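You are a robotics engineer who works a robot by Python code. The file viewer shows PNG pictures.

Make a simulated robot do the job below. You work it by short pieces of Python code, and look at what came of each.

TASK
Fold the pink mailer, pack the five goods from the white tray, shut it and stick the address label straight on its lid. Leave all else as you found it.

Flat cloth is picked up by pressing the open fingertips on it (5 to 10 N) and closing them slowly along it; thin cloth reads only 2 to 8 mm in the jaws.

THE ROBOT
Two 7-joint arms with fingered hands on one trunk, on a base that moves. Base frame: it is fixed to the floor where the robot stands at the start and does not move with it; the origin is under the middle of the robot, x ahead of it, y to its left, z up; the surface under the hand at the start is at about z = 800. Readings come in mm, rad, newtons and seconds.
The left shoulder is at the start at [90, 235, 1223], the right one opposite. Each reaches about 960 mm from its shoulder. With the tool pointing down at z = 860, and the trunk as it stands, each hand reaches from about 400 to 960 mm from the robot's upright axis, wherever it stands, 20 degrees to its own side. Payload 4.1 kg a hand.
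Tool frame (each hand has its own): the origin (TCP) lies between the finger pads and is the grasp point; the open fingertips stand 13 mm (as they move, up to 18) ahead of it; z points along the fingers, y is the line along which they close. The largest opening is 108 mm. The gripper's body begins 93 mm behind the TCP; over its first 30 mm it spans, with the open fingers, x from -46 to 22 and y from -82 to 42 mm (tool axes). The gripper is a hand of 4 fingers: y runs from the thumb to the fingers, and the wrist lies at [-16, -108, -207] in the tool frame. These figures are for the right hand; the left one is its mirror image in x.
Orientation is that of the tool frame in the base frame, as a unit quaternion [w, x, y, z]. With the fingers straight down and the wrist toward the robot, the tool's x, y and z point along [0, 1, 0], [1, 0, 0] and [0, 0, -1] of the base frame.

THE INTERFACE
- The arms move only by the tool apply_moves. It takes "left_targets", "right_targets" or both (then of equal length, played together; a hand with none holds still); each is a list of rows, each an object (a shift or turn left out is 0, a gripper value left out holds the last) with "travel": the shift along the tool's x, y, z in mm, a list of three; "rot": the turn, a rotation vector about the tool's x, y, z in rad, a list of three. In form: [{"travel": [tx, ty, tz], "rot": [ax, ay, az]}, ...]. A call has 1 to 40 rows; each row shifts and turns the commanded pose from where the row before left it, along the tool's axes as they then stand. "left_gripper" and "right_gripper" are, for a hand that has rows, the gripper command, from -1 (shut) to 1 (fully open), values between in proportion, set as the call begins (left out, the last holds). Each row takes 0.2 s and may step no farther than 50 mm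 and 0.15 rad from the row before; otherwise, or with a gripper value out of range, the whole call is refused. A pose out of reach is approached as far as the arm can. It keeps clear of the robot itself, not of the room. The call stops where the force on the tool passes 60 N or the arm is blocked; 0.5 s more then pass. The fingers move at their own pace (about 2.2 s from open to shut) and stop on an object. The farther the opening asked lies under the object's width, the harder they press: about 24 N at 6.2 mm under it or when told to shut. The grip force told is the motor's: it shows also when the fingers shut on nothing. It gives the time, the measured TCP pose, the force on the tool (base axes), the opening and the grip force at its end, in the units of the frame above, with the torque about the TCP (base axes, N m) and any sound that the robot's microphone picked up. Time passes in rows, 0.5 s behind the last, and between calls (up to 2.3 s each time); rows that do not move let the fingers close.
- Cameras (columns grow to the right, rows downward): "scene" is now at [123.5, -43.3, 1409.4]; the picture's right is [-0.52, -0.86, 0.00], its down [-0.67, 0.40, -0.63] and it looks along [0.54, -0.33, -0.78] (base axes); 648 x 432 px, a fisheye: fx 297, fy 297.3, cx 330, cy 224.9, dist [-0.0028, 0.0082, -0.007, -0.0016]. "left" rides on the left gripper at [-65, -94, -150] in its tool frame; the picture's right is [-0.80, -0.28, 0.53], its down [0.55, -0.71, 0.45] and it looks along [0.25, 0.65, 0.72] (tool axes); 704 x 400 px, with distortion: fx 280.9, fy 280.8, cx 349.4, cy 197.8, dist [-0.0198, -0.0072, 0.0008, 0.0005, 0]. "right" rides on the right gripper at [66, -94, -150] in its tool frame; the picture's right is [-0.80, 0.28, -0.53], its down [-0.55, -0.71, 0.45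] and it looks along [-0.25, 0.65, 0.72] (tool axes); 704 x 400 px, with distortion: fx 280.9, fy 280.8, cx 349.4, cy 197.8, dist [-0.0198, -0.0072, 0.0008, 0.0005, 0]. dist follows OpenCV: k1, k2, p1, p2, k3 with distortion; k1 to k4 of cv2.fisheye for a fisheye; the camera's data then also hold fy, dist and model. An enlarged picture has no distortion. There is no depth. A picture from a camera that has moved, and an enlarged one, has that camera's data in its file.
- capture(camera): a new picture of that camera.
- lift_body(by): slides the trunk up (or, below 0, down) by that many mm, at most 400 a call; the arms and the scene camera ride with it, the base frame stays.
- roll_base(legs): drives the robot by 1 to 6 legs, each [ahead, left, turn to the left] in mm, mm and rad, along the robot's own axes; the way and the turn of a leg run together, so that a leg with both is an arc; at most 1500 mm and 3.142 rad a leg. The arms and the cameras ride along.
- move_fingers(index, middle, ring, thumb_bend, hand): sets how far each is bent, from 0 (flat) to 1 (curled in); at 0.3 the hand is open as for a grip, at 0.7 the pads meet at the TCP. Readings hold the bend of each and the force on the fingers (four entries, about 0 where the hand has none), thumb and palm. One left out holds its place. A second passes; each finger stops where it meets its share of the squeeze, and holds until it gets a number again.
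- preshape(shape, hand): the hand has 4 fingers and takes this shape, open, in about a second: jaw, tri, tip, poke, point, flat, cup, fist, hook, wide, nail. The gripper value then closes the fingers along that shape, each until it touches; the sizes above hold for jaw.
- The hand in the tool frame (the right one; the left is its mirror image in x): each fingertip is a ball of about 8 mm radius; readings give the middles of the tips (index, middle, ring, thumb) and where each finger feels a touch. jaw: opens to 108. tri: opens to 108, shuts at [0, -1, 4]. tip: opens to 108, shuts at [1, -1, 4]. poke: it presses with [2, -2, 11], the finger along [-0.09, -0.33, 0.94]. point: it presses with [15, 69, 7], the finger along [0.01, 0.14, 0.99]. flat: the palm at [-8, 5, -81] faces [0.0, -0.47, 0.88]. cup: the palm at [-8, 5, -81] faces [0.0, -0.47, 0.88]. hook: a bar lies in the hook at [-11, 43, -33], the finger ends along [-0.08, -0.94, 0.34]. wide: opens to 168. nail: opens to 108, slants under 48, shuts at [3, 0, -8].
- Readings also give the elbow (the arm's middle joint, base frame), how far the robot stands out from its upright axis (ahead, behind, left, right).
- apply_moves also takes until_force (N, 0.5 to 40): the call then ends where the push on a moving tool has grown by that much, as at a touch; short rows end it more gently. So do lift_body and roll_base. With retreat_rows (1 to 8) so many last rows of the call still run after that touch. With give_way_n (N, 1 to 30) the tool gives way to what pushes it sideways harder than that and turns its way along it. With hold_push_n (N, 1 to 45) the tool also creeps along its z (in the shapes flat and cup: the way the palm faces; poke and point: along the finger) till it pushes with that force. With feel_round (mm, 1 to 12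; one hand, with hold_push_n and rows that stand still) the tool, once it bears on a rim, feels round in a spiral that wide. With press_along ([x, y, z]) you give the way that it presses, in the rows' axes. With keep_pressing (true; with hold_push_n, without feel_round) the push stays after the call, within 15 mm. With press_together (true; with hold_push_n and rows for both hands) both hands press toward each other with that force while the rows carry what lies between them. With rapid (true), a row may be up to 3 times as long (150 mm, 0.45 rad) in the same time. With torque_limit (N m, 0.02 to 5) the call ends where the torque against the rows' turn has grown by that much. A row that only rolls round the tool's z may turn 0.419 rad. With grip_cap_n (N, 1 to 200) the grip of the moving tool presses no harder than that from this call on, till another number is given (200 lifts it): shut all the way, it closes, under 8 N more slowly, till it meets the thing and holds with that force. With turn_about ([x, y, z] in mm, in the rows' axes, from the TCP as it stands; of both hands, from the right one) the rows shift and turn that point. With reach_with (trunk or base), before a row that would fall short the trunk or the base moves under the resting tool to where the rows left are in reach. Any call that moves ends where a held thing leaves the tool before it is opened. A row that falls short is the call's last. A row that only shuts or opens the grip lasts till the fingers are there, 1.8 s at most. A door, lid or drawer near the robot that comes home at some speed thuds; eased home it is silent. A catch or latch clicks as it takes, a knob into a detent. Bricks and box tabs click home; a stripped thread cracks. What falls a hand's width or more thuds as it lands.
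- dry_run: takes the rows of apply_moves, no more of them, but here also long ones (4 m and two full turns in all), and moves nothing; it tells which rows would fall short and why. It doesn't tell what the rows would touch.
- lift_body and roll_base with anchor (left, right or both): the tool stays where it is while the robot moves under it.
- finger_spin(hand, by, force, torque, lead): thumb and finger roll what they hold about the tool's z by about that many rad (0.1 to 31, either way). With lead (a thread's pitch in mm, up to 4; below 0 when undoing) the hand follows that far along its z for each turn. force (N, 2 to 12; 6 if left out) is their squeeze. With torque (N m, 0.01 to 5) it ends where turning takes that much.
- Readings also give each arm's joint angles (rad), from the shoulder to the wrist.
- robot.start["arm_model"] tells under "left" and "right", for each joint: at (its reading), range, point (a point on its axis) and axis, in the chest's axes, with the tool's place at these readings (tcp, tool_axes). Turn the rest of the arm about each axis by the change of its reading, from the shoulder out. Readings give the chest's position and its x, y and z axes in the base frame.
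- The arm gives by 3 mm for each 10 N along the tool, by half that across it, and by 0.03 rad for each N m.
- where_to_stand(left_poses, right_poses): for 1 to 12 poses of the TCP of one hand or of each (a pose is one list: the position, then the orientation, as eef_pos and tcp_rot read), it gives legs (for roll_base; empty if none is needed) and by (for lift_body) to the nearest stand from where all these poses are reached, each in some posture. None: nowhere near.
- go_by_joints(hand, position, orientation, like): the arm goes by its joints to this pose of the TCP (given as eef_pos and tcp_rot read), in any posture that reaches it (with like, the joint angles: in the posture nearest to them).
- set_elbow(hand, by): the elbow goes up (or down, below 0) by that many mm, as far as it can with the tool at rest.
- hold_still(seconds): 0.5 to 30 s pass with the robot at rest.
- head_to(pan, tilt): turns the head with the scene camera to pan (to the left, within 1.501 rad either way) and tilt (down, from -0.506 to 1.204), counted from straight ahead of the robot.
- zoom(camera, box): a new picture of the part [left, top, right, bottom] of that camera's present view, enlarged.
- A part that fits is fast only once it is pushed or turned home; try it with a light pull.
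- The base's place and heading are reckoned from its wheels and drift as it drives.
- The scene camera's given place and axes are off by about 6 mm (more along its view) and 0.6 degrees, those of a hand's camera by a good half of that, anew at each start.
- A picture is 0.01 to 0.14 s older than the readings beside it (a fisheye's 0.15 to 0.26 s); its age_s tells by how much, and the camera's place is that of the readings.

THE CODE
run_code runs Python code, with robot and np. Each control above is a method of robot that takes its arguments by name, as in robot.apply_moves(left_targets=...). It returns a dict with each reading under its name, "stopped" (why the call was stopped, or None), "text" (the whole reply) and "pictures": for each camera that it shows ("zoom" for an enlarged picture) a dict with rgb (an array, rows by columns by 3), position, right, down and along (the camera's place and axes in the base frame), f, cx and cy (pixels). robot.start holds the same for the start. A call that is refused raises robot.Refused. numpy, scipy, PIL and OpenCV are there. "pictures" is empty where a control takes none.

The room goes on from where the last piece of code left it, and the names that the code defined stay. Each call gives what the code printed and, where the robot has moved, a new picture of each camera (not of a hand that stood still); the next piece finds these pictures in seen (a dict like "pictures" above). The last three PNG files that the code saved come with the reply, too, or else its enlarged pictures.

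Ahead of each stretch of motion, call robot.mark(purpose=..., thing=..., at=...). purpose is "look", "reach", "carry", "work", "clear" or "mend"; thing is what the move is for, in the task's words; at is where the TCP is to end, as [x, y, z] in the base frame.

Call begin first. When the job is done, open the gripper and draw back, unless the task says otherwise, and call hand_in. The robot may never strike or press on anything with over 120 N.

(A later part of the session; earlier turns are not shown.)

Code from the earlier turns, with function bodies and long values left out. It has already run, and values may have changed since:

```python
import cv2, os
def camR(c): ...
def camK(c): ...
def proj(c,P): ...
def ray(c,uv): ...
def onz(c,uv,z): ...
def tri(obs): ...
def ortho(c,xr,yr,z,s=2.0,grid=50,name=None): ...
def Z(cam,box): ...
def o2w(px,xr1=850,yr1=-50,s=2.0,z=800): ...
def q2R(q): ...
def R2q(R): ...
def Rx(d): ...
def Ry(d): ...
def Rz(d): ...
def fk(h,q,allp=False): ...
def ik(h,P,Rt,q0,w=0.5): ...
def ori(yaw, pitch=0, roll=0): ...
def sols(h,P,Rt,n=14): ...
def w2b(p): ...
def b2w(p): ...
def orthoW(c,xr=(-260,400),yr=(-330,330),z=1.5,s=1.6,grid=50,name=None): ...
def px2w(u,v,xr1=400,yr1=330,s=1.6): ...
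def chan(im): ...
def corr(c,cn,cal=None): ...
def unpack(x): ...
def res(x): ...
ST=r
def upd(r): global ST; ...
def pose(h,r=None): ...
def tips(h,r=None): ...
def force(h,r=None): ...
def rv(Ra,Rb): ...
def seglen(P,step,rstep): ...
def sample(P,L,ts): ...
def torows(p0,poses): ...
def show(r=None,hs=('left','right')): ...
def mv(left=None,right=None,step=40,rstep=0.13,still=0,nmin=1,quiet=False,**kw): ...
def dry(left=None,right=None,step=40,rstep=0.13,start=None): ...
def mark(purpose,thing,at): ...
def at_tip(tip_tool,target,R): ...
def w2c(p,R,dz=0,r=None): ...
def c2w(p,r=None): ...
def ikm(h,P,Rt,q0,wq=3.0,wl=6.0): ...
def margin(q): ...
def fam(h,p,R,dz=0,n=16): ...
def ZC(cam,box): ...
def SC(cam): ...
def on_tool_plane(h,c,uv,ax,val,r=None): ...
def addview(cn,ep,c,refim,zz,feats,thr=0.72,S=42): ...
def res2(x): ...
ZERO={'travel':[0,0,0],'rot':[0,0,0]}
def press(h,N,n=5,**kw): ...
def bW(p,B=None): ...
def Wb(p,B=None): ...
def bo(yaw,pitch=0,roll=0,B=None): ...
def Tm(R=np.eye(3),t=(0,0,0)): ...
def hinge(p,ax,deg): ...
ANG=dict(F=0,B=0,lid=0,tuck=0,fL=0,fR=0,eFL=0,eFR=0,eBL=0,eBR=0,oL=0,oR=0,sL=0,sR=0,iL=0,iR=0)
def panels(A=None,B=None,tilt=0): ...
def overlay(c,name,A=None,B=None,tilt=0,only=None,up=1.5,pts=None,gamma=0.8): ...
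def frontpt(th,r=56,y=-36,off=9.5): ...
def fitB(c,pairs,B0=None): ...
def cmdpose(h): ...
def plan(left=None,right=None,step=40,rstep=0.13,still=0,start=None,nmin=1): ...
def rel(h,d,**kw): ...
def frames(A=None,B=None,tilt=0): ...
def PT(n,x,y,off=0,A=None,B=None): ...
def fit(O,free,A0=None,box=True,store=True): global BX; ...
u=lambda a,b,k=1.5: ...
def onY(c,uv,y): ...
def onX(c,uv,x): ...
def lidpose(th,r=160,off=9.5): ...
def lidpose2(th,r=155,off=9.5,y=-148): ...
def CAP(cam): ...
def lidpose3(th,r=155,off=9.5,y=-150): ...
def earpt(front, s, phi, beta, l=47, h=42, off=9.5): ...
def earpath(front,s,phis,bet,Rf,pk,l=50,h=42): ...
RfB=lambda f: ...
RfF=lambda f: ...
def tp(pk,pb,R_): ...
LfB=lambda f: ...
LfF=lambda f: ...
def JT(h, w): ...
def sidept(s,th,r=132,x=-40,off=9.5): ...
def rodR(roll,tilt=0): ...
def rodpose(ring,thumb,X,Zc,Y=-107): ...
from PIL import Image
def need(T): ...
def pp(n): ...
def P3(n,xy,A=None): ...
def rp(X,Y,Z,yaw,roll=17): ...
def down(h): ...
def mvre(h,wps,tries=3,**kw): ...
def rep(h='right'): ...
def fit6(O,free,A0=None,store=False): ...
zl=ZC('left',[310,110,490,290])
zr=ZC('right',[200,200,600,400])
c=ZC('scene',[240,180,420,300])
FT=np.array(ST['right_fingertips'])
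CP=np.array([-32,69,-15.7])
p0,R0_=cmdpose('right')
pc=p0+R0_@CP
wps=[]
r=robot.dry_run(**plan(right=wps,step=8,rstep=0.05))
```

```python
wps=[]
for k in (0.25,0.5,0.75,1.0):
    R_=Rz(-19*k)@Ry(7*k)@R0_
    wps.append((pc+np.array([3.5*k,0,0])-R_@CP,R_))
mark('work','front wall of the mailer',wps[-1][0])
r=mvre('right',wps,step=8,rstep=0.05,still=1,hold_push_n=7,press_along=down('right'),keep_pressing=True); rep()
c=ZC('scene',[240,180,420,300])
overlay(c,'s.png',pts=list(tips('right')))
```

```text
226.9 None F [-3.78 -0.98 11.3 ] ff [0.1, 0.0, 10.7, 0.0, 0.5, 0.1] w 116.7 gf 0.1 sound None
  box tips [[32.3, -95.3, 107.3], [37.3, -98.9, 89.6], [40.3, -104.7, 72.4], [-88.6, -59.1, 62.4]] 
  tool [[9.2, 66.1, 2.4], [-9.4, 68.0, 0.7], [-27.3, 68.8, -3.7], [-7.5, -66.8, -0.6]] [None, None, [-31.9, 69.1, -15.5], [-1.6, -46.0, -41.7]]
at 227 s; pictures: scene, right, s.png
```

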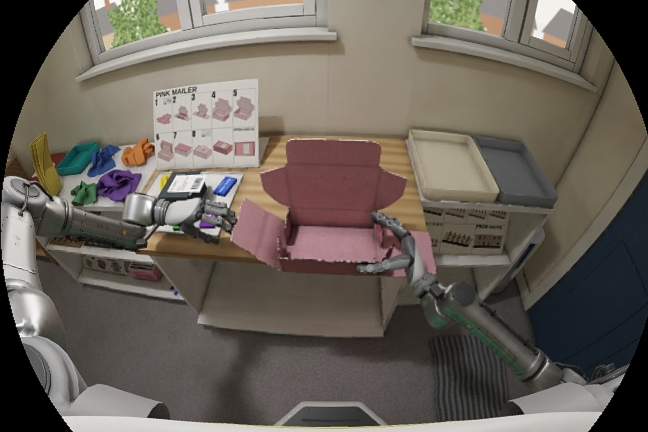

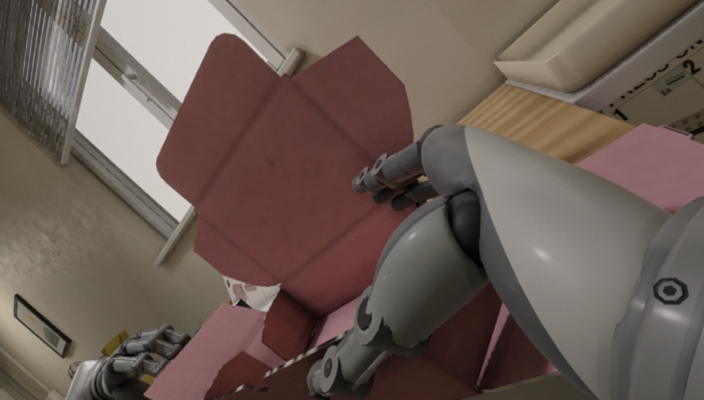

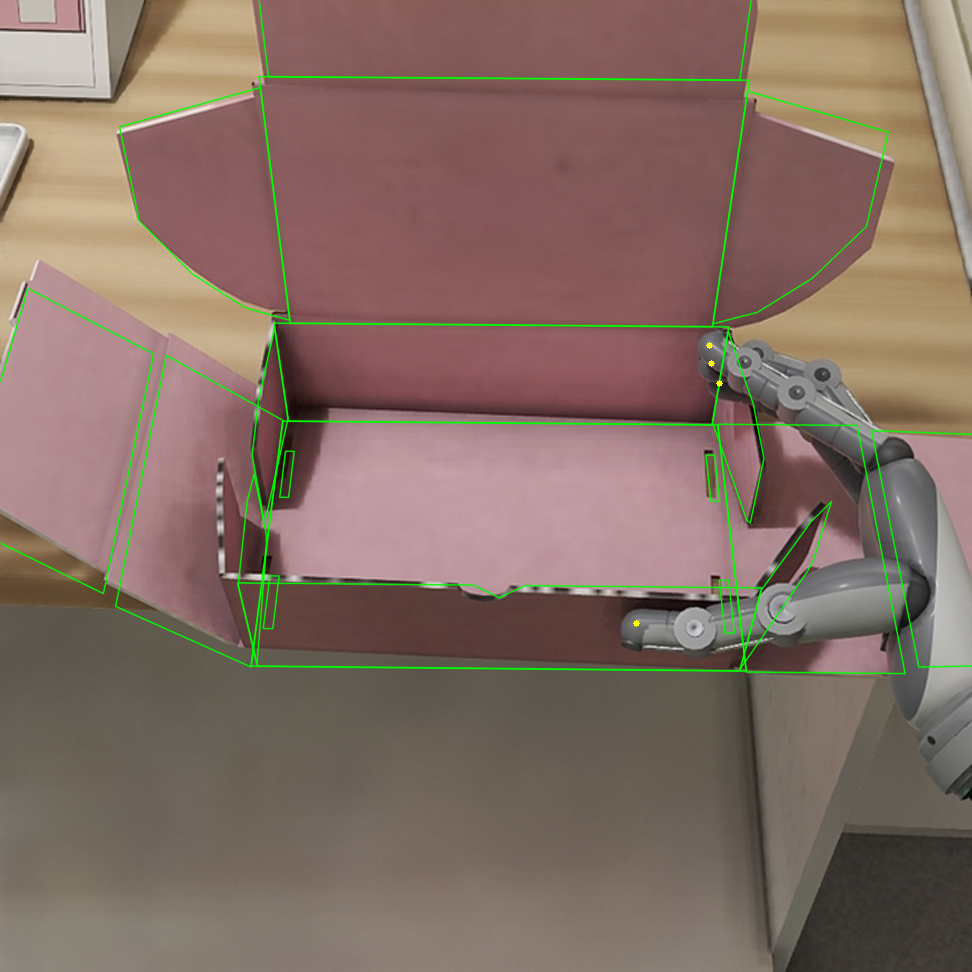

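```python
c=ZC('scene',[240,180,420,300]); zl=ZC('left',[310,110,490,290])
O=[(c,'B',(148,-112),u(730,329)),(c,'B',(148,112),u(273,313)),(c,'F',(-147.5,112),u(221,576)),(c,'F',(-147.5,-112),u(755,599)),(c,'F',(-74.5,-112),u(738,667)),(c,'F',(-74.5,112),u(246,647)),
   (c,'base',(39,-109.3),u(711,475)),(c,'oL',(-74.5,188.5),u(105,578)),(c,'iL',(69,266),u(38,261)),(c,'lid',(291.5,-104),u(753,99)),(c,'lid',(291.5,104),u(256,83))]
fit(O,['F','B','oL','lid'])
overlay(c,'s.png',pts=list(tips('left'))); overlay(zl,'l.png',only=['base','F','oL','iL','fL'],gamma=0.6)
print(np.array([Wb(t) for t in tips('left')]).round(1), ST['left_fingertips'], Wb(pose('left')[0]))
```

```text
{'F': 82.0, 'B': 91.2, 'oL': 44.2, 'lid': 0.4} box [-178.8   -1.2   -2.8] res [0.4 1.4 1.8 2.3 4.8 1.3 0.4 2.8 1.2 0.2 0.8]
[[-32.  232.3  96. ]
 [-14.7 233.8  95.7]
 [  4.  237.2  98. ]
 [-25.5 292.4  47. ]] [[-8.1, 39.0, 3.3], [9.3, 38.7, 3.5], [28.2, 38.8, 0.6], [3.4, -38.0, 3.0]] [-26.64 264.9   73.6 ]
at 227 s; pictures: s.png, l.png
```

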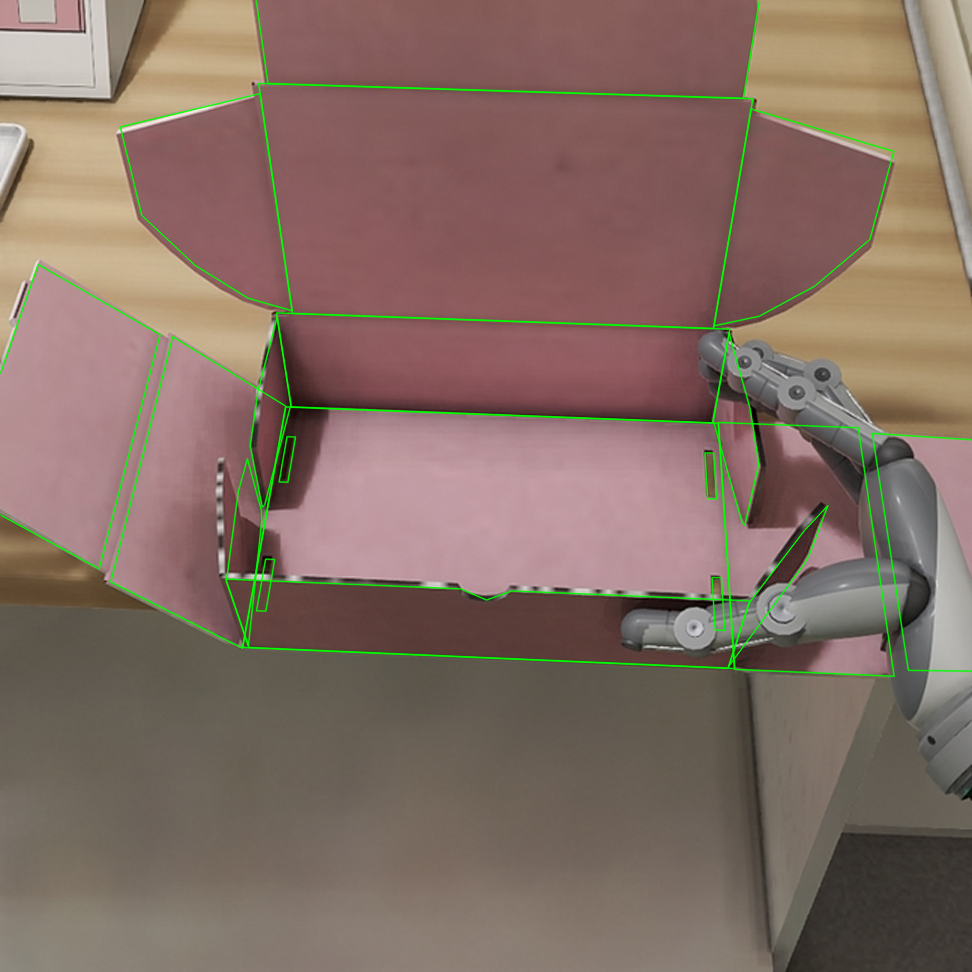

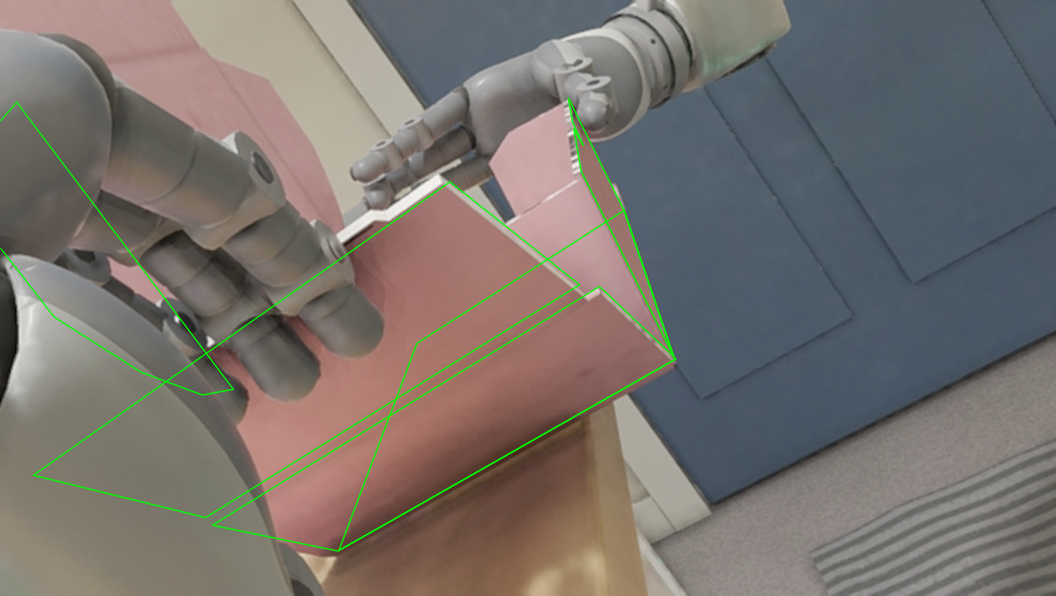

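```python
def rollpt(th=90,gam=0,R=62,off=8.9):
    # centre of a finger ball on the outer face; (u inward, Z). R is counted from the top of the outer wall
    t=np.radians(th); g=np.radians(gam); h1=np.array([-73.5*np.cos(t),1+73.5*np.sin(t)])
    a=t+g; d=np.array([-np.cos(a),np.sin(a)]); n=np.array([-np.sin(a),-np.cos(a)])
    if gam<=105: return h1+R*d+off*n
    a1=t+np.radians(105); return h1+7*np.array([-np.cos(a1),np.sin(a1)])+(R-7)*d+off*n
def sidepose(s,tip,uz,pitch,X):
    R_=bo(-88*s,pitch); return tp(tip,(X,s*(115-uz[0]),uz[1]),R_)
ML=np.array(ST['left_fingertips'][1]); TL=np.array(ST['left_fingertips'][3])
wl=[sidepose(1,ML,rollpt(44,0,66,13),40,4)]+[sidepose(1,ML,rollpt(th,0,R),40,10) for th,R in ((52,65),(62,65),(72,64),(81,63),(90,62.5))]
w2=[sidepose(1,ML,rollpt(91,g,R),p,10) for g,R,p in ((12,61,40),(25,60,40),(45,58,38),(70,57,35),(90,57,31),(108,58,28))]
for p,R_ in wl+w2: print(Wb(p+R_@ML).round(0),Wb(p+R_@TL).round(0))
r=robot.dry_run(**plan(left=wl+w2,step=15)); print(r['text'][:300])
```

```text
[  4. 224.  89.] [ -4. 283.  40.]
[ 10. 207. 105.] [  2. 266.  56.]
[ 10. 188. 119.] [  2. 247.  70.]
[ 10. 166. 129.] [  2. 225.  80.]
[ 10. 145. 134.] [  2. 204.  86.]
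[ 10. 124. 137.] [  2. 183.  88.]
[ 10. 109. 136.] [  2. 168.  87.]
[ 10.  95. 132.] [  2. 154.  83.]
[ 10.  78. 121.] [  2. 139.  74.]
[ 10.  63. 101.] [  2. 126.  58.]
[10. 57. 82.] [  2. 122.  43.]
[10. 56. 64.] [  2. 124.  29.]
every row is in reach
left fingertips at the last pose, as now bent (base frame): [[306.0, -314.0, 863.0], [323.0, -319.0, 863.0], [340.0, -323.0, 867.0], [337.0, -253.0, 829.0]]
at 227 s; pictures: scene
```

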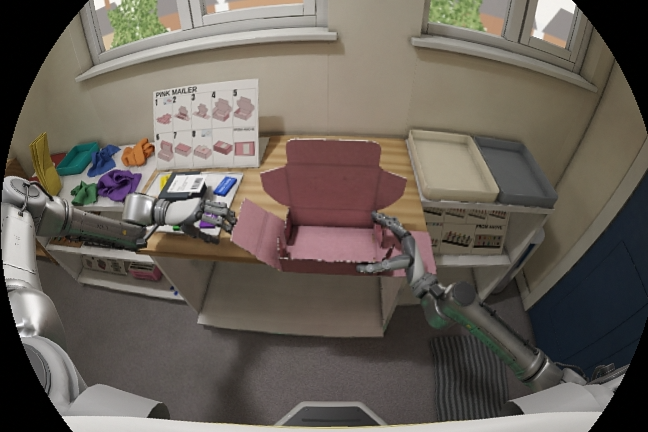

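```python
mark('work','left side wall of the mailer',wl[-1][0])
r=mvre('left',wl,step=12); rep('left'); rep('right')
c=ZC('scene',[240,180,420,300]); ANG.update(oL=90,eFL=90,eBL=90)
overlay(c,'s.png',pts=list(tips('left')))
```

```text
230.0 None F [0.68 5.6  0.4 ] ff [0.1, 4.4, 0.0, 0.0, 0.0, 0.1] w 60.5 gf 0.1 sound None
  box tips [[-7.0, 123.4, 139.2], [10.0, 125.1, 137.9], [29.3, 126.5, 141.1], [2.6, 182.8, 89.7]] 
  tool [[-8.1, 39.0, 3.3], [8.9, 37.3, 3.5], [28.2, 38.8, 0.6], [3.4, -38.0, 3.0]] [None, [8.9, 58.2, -5.7], None, None]
230.0 None F [-3.32 -5.11  8.7 ] ff [0.0, 0.1, 8.3, 0.0, 3.3, 0.0] w 117.2 gf 0.0 sound None
  box tips [[31.6, -98.8, 108.9], [36.3, -102.4, 91.1], [39.0, -108.8, 73.8], [-90.6, -66.5, 66.3]] 
  tool [[9.2, 66.1, 2.4], [-9.4, 68.0, 0.7], [-27.3, 68.8, -4.3], [-7.1, -66.2, -0.4]] [None, None, [-33.1, 70.3, -16.0], [-5.8, -41.5, -54.8]]
at 230 s; pictures: scene, left, s.png
```

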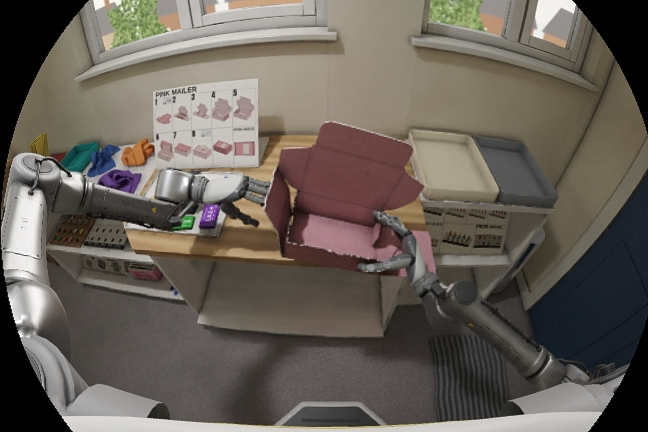

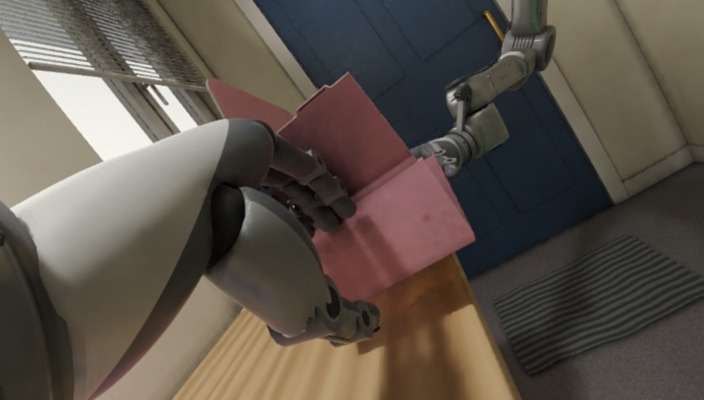

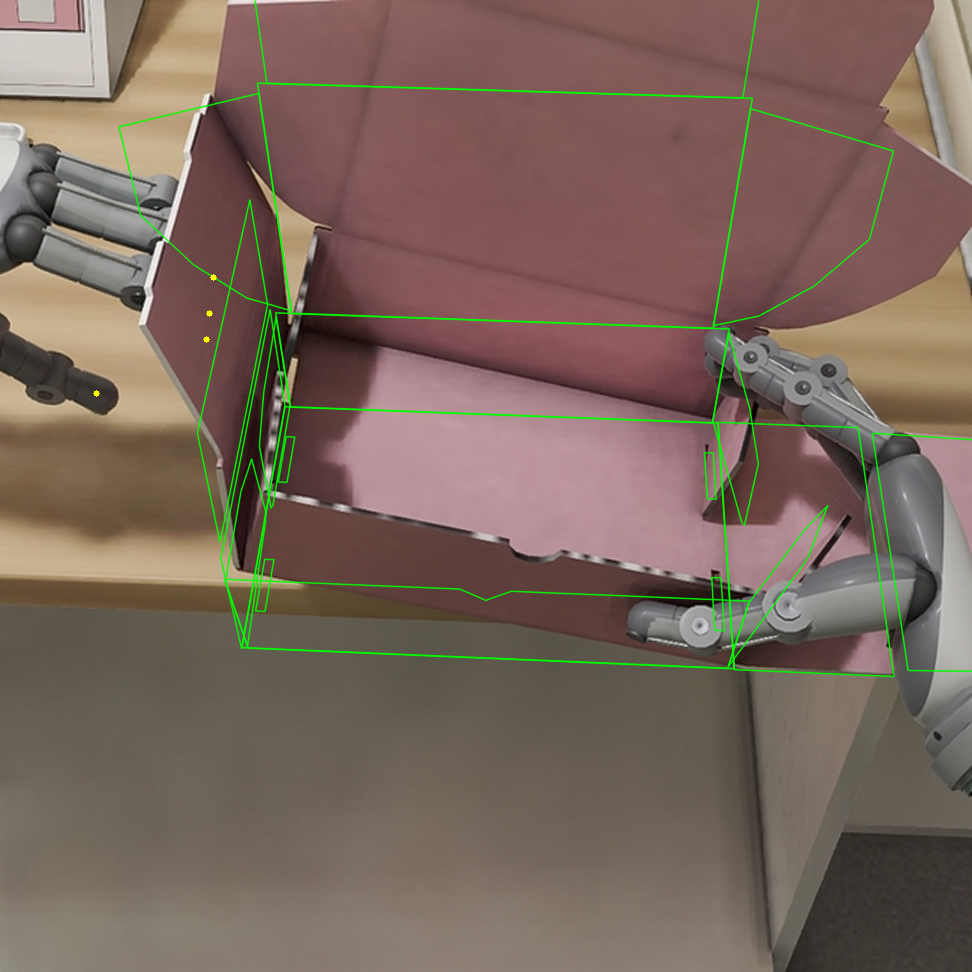

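```python
z=ZC('scene',[255,160,325,240]); Image.fromarray(cv2.resize((255*(z['rgb']/255.)**0.6).astype(np.uint8),None,fx=1.5,fy=1.5)).save('s.png')
z=ZC('right',[100,150,400,400]); Image.fromarray(cv2.resize((255*(z['rgb']/255.)**0.6).astype(np.uint8),None,fx=1.5,fy=1.5)).save('r.png')
```

```text
at 230 s; pictures: s.png, r.png
```

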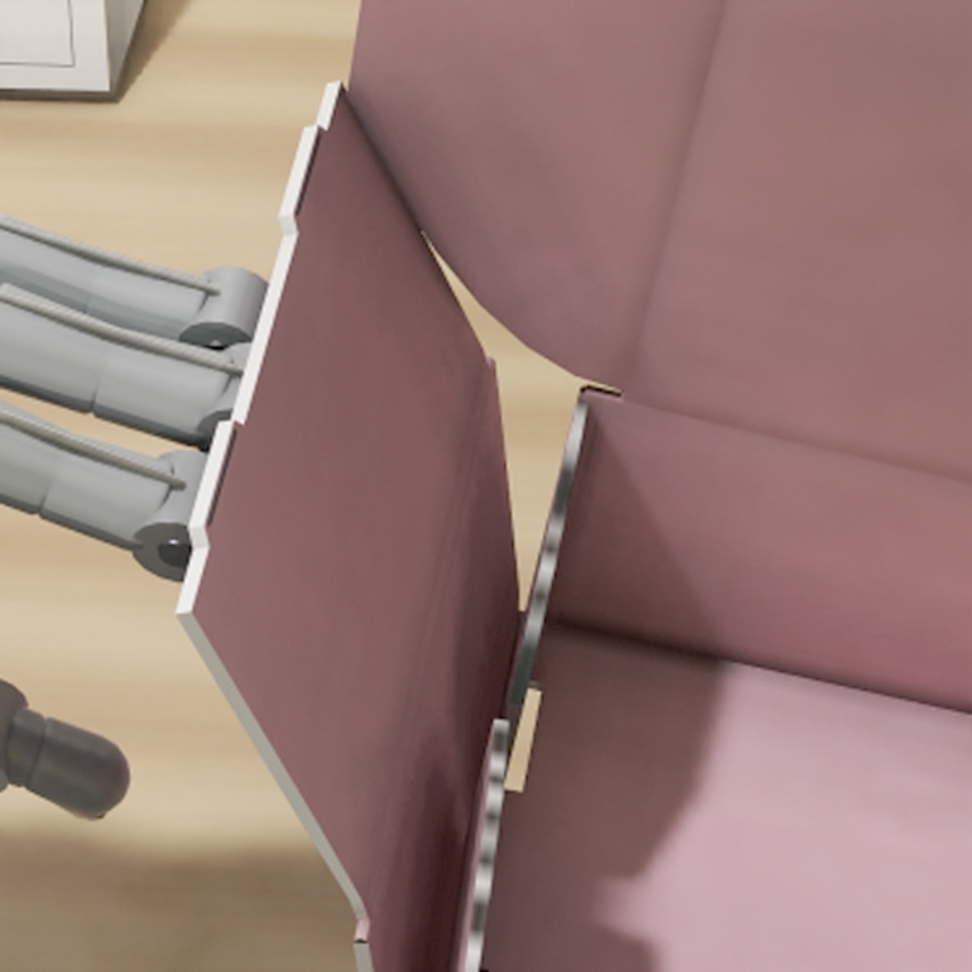

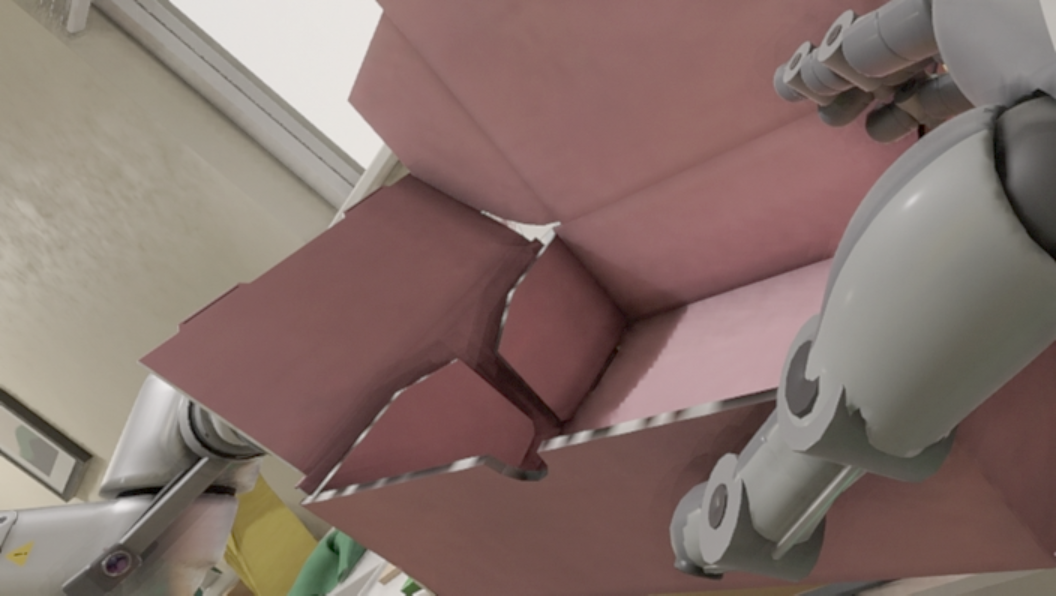

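```python
back=[sidepose(1,ML,rollpt(th,0,R),40,10) for th,R in ((81,63),(72,64),(62,64),(53,63))]
mark('mend','left side wall of the mailer',back[-1][0])
r=mvre('left',back,step=12); rep('left'); rep('right')
c=ZC('scene',[240,180,420,300]); ANG.update(oL=56)
overlay(c,'s.png',pts=list(tips('left')))
```

```text
232.8 None F [-0.18 -0.47  0.4 ] ff [0.0, 0.2, 0.1, 0.0, 0.0, 0.0] w 61.2 gf 0.0 sound None
  box tips [[-8.9, 205.6, 103.8], [8.0, 206.6, 101.7], [27.3, 208.7, 105.7], [0.5, 265.3, 54.6]] 
  tool [[-8.1, 39.0, 3.3], [8.9, 37.4, 4.6], [28.2, 38.8, 0.6], [3.4, -38.0, 3.0]] None
232.8 None F [-0.44  1.54  7.3 ] ff [0.0, 0.0, 6.0, 0.0, 0.4, 0.1] w 117.2 gf 0.0 sound None
  box tips [[31.6, -95.5, 109.8], [36.5, -98.9, 92.0], [38.8, -103.7, 74.1], [-91.8, -65.8, 66.0]] 
  tool [[9.2, 66.1, 2.4], [-9.4, 68.0, 0.7], [-27.7, 67.9, -3.0], [-8.0, -66.9, -2.0]] [None, None, [-32.9, 68.9, -14.2], None]
at 233 s; pictures: scene, left, s.png
```

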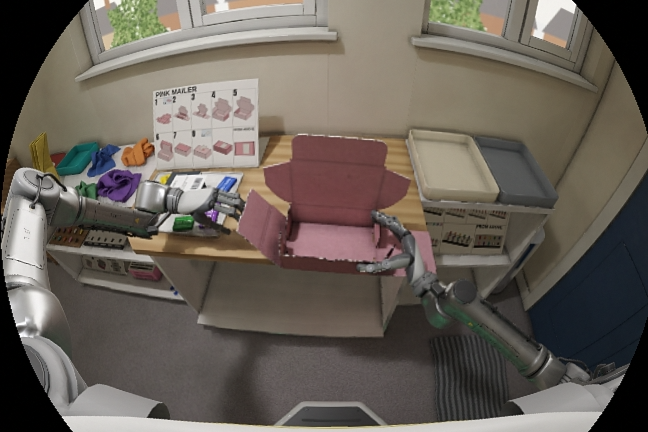

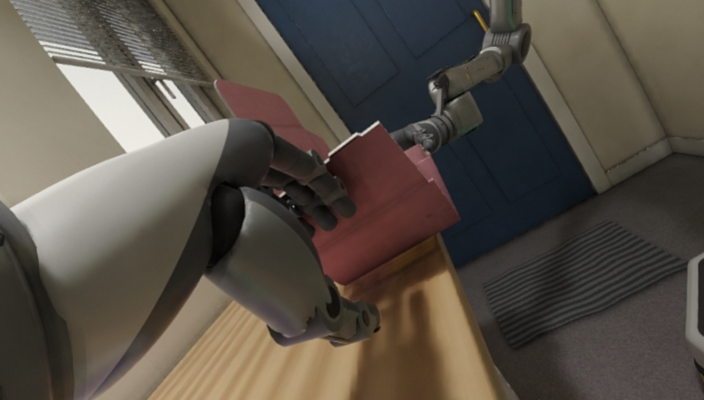

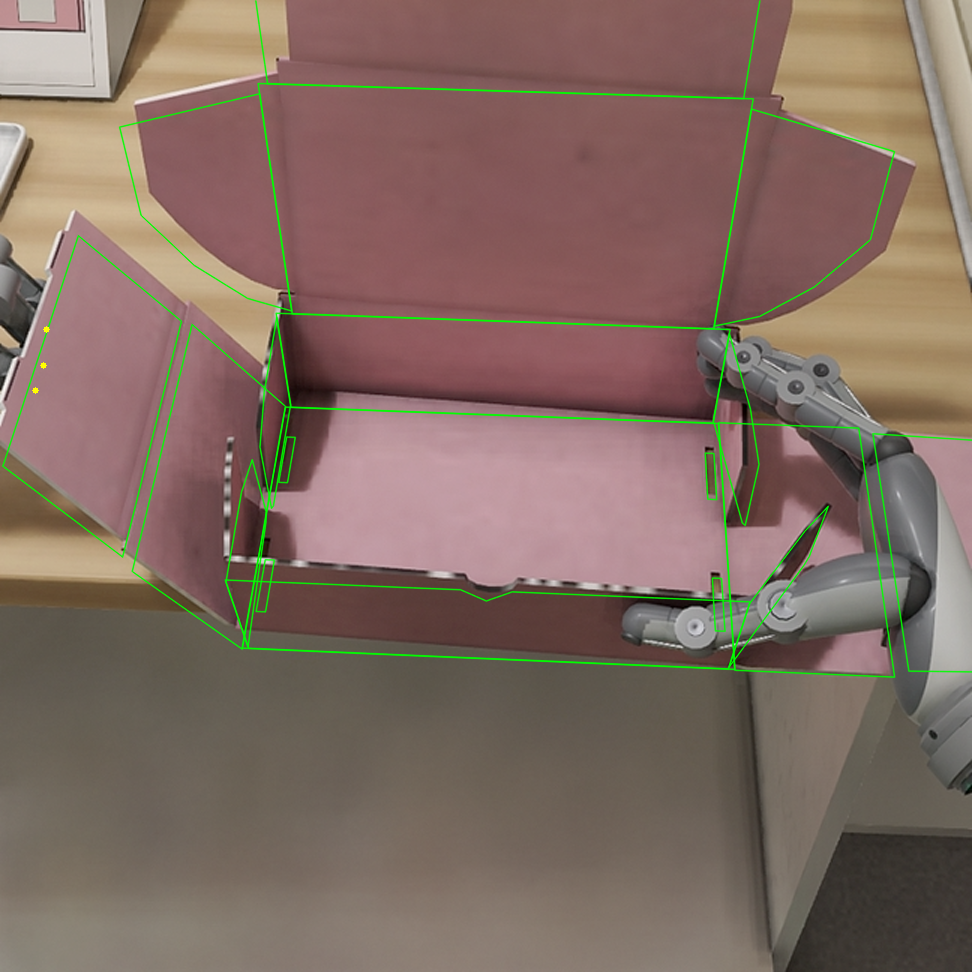

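```python
p0,R0_=cmdpose('right'); pc=p0+R0_@CP
mark('mend','back wall of the mailer',p0+np.array([5,0,2]))
r=upd(robot.apply_moves(right_targets=[ZERO]*4,hold_push_n=2.2,press_along=down('right'),keep_pressing=True)); rep()
p0,R0_=cmdpose('right'); pc=p0+R0_@CP; R_=Rz(2)@R0_
r=mvre('right',[(pc+np.array([5,0,2.2])-R_@CP,R_)],step=1.5,rstep=0.05,still=1,hold_push_n=2.2,press_along=down('right'),keep_pressing=True); rep()
c=ZC('scene',[240,180,420,300]); zl=ZC('left',[280,90,500,310])
overlay(c,'s.png',pts=list(tips('left'))); overlay(zl,'l.png',only=['base','F','oL','iL','fL'],gamma=0.6)
```

```text
234.0 None F [-0.32  0.74  3.8 ] ff [0.1, 0.1, 4.2, 0.0, 0.3, 0.0] w 117.2 gf 0.0 sound None
  box tips [[31.1, -96.5, 111.1], [35.9, -99.9, 93.2], [38.2, -104.6, 75.3], [-92.4, -66.5, 68.2]] 
  tool [[9.2, 66.1, 2.4], [-9.4, 68.0, 0.7], [-27.7, 67.9, -3.0], [-8.0, -66.9, -2.0]] [None, None, [-34.6, 70.0, -14.2], None]
235.5 None F [0.26 0.91 1.9 ] ff [0.1, 0.0, 2.1, 0.0, 0.6, 0.0] w 117.3 gf 0.1 sound None
  box tips [[36.2, -99.2, 110.0], [40.3, -101.7, 92.4], [42.7, -106.4, 74.5], [-89.2, -73.1, 67.9]] 
  tool [[8.7, 66.9, 1.9], [-9.4, 68.0, 0.7], [-27.7, 67.9, -3.0], [-8.0, -66.9, -2.0]] [None, None, [-33.8, 69.3, -16.2], [-6.8, -47.7, -40.9]]
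at 236 s; pictures: scene, right, s.png, l.png
```

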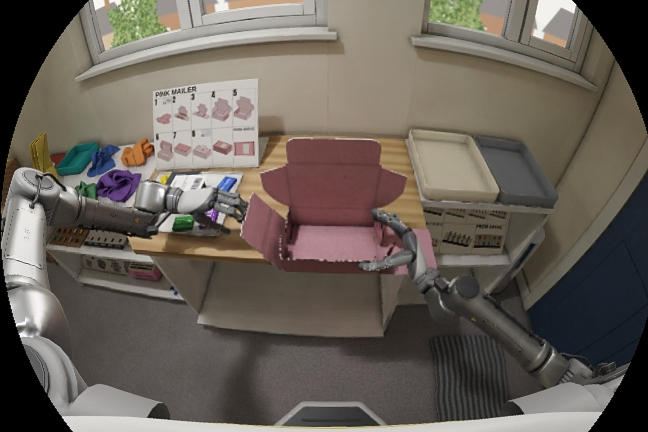

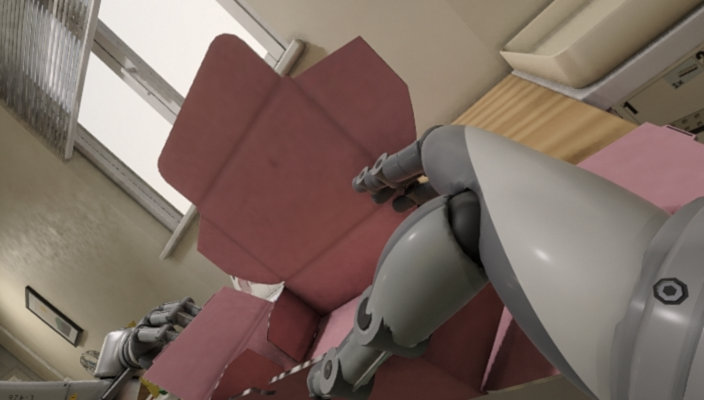

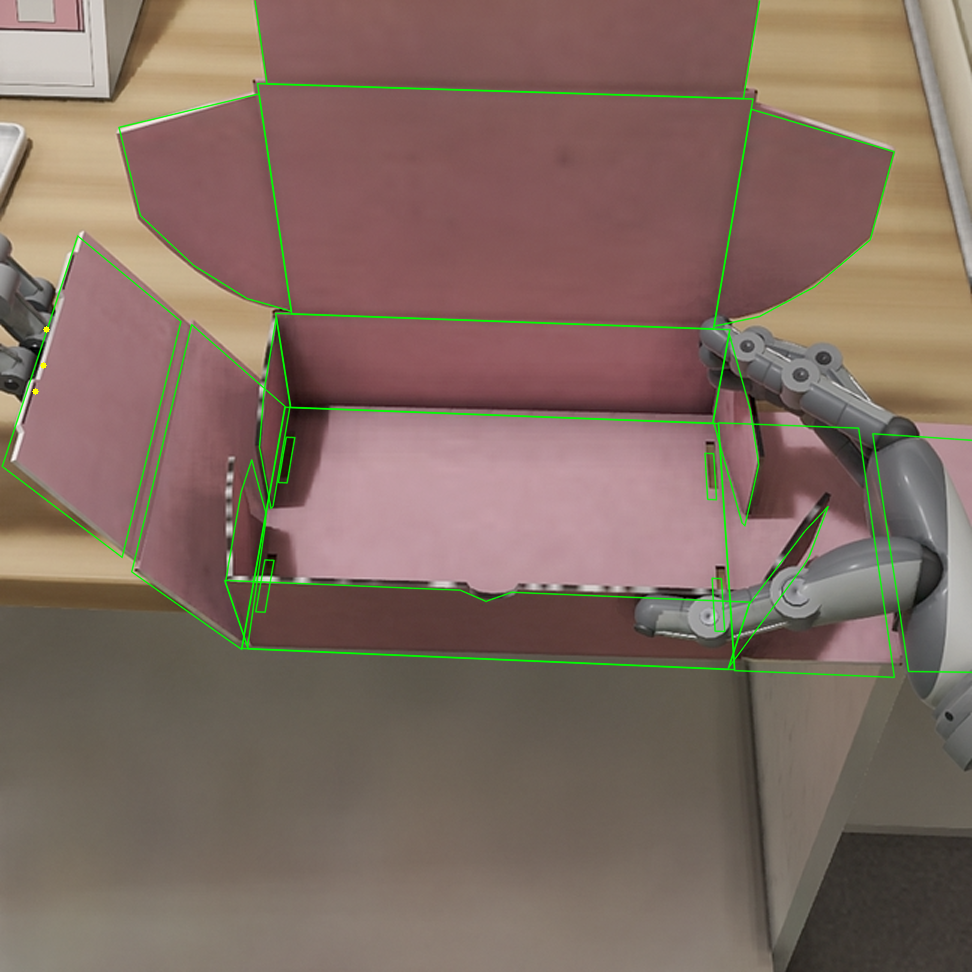

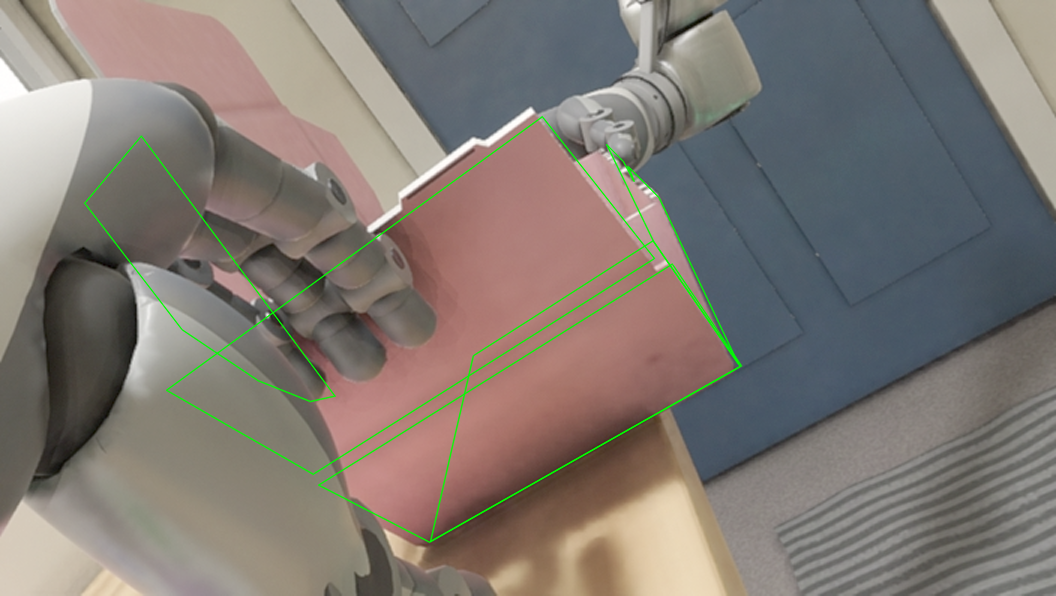

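```python
p0,R0_=cmdpose('right'); pc=p0+R0_@CP; R_=Rz(3)@R0_
r=mvre('right',[(pc+np.array([3.2,0,2.4])-R_@CP,R_)],step=2,rstep=0.05,still=1); rep()
c=ZC('scene',[240,180,420,300])
overlay(c,'s.png',pts=list(tips('left')))
```

```text
236.8 None F [ 0.26 -0.55  0.6 ] ff [0.0, 0.1, 0.8, 0.1, 0.4, 0.0] w 116.3 gf 0.0 sound None
  box tips [[40.2, -97.8, 112.3], [44.4, -100.1, 94.8], [48.0, -104.8, 76.6], [-85.6, -77.0, 69.5]] 
  tool [[8.7, 66.9, 1.9], [-9.4, 68.0, 0.7], [-28.1, 68.8, -2.9], [-8.6, -66.5, -0.5]] [None, None, [-35.2, 67.7, -17.9], [-8.7, -49.8, -36.4]]
at 237 s; pictures: scene, right, s.png
```

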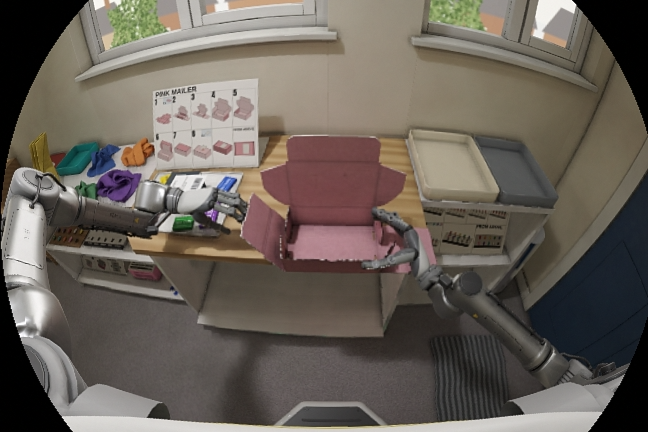

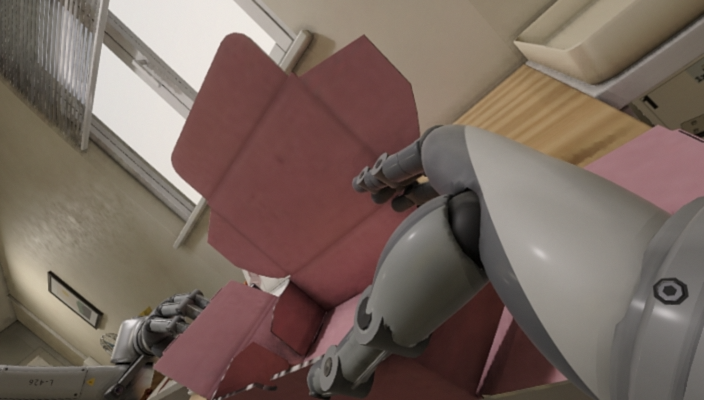

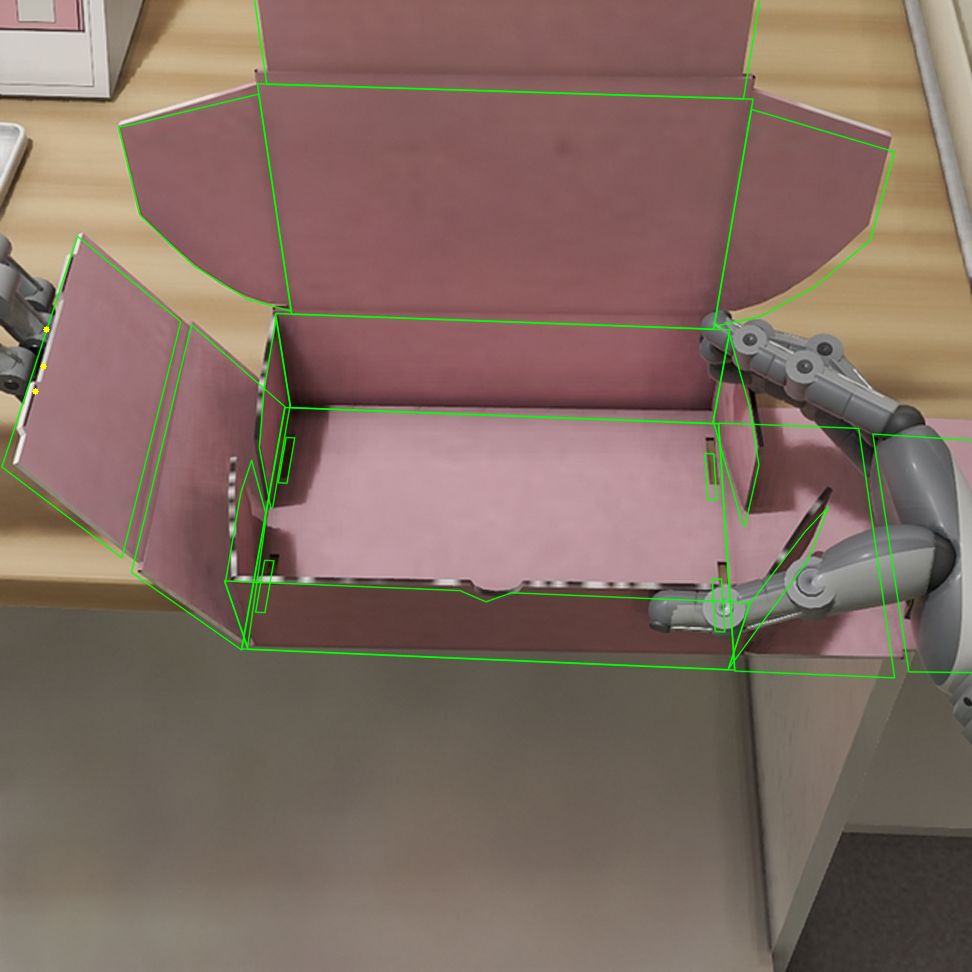

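```python
O=[(c,'B',(148,-112),u(730,316)),(c,'B',(148,112),u(275,310)),(c,'F',(-147.5,112),u(233,578)),(c,'F',(-74.5,-112),u(744,653)),(c,'F',(-74.5,112),u(252,646)),
   (c,'base',(39,-109.3),u(711,462)),(c,'oL',(-74.5,188.5),u(139,571)),(c,'iL',(69,266),u(81,234)),(c,'iL',(-69,266),u(17,464)),(c,'lid',(291.5,-104),u(752,76)),(c,'lid',(291.5,104),u(259,71)),(c,'base',(74.5,0),u(500,407))]
fit(O,['F','B','oL','lid'])
print('flap corner L',P3('fL',(212,166)).round(1),P3('fL',(265,166)).round(1))
cr=CAP('right'); overlay(cr,'r.png',only=['lid','fL','B','iL','oL'],gamma=0.6); overlay(c,'s.png')
```

```text
{'F': 81.1, 'B': 90.4, 'oL': 56.8, 'lid': -1.2} box [-174.    -3.5   -1.1] res [0.9 0.3 0.8 3.9 2.4 0.6 2.1 0.3 1.1 0.9 0.3 0.3]
flap corner L [ 75.2 166.  138.5] [ 76.  166.  191.5]
at 237 s; pictures: r.png, s.png
```

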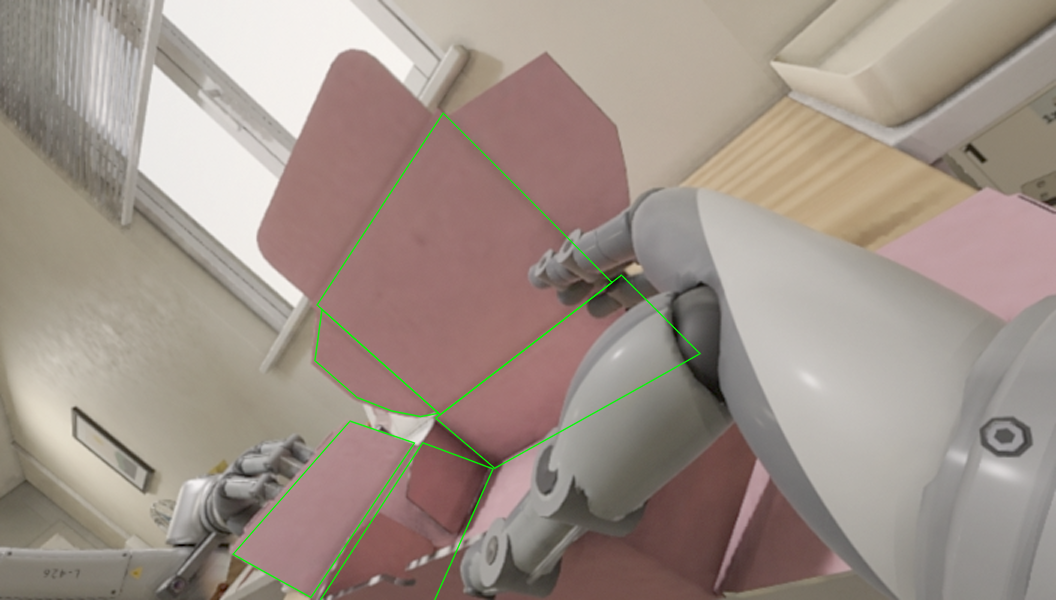

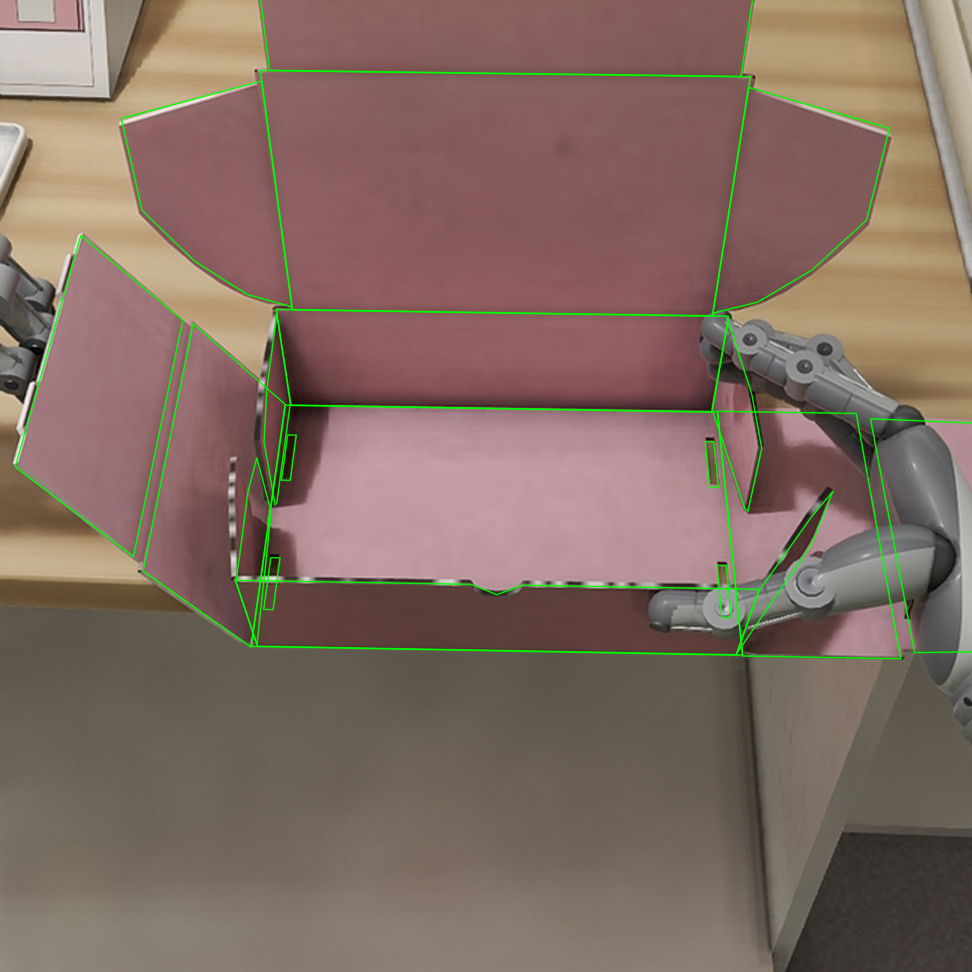

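```python
ML=np.array([9.3,38.7,3.5])
wl=[sidepose(1,ML,rollpt(th,0,R),40,10) for th,R in ((62,63),(69,62),(76,60))]
mark('work','left side wall of the mailer',wl[-1][0])
r=mvre('left',wl,step=9); rep('left'); rep('right')
c=ZC('scene',[240,180,420,300]); ANG.update(oL=80)
overlay(c,'s.png',pts=list(tips('left')))
z=ZC('right',[100,150,400,400]); Image.fromarray(cv2.resize((255*(z['rgb']/255.)**0.6).astype(np.uint8),None,fx=1.5,fy=1.5)).save('r.png')
```

```text
238.8 None F [-0.65  0.44 -0.4 ] ff [0.0, 0.4, 0.0, 0.0, 0.0, 0.0] w 61.5 gf 0.0 sound None
  box tips [[-7.0, 156.3, 130.2], [9.9, 157.4, 128.1], [29.2, 159.7, 132.1], [2.0, 216.0, 81.0]] 
  tool [[-8.1, 39.0, 3.3], [8.9, 37.4, 4.6], [28.2, 38.8, 0.6], [3.4, -38.0, 3.0]] [None, [9.2, 59.1, -3.4], None, None]
238.8 None F [-0.63 -0.7   0.9 ] ff [0.0, 0.1, 0.8, 0.0, 0.4, 0.0] w 117.1 gf 0.0 sound None
  box tips [[32.3, -97.0, 112.4], [36.5, -99.4, 94.9], [40.2, -103.7, 78.6], [-93.9, -74.3, 69.8]] 
  tool [[8.7, 66.9, 1.9], [-9.4, 68.0, 0.7], [-26.3, 69.3, -2.4], [-8.1, -67.1, -2.7]] [None, None, [-35.1, 68.0, -18.3], None]
at 239 s; pictures: scene, left, s.png, r.png
```

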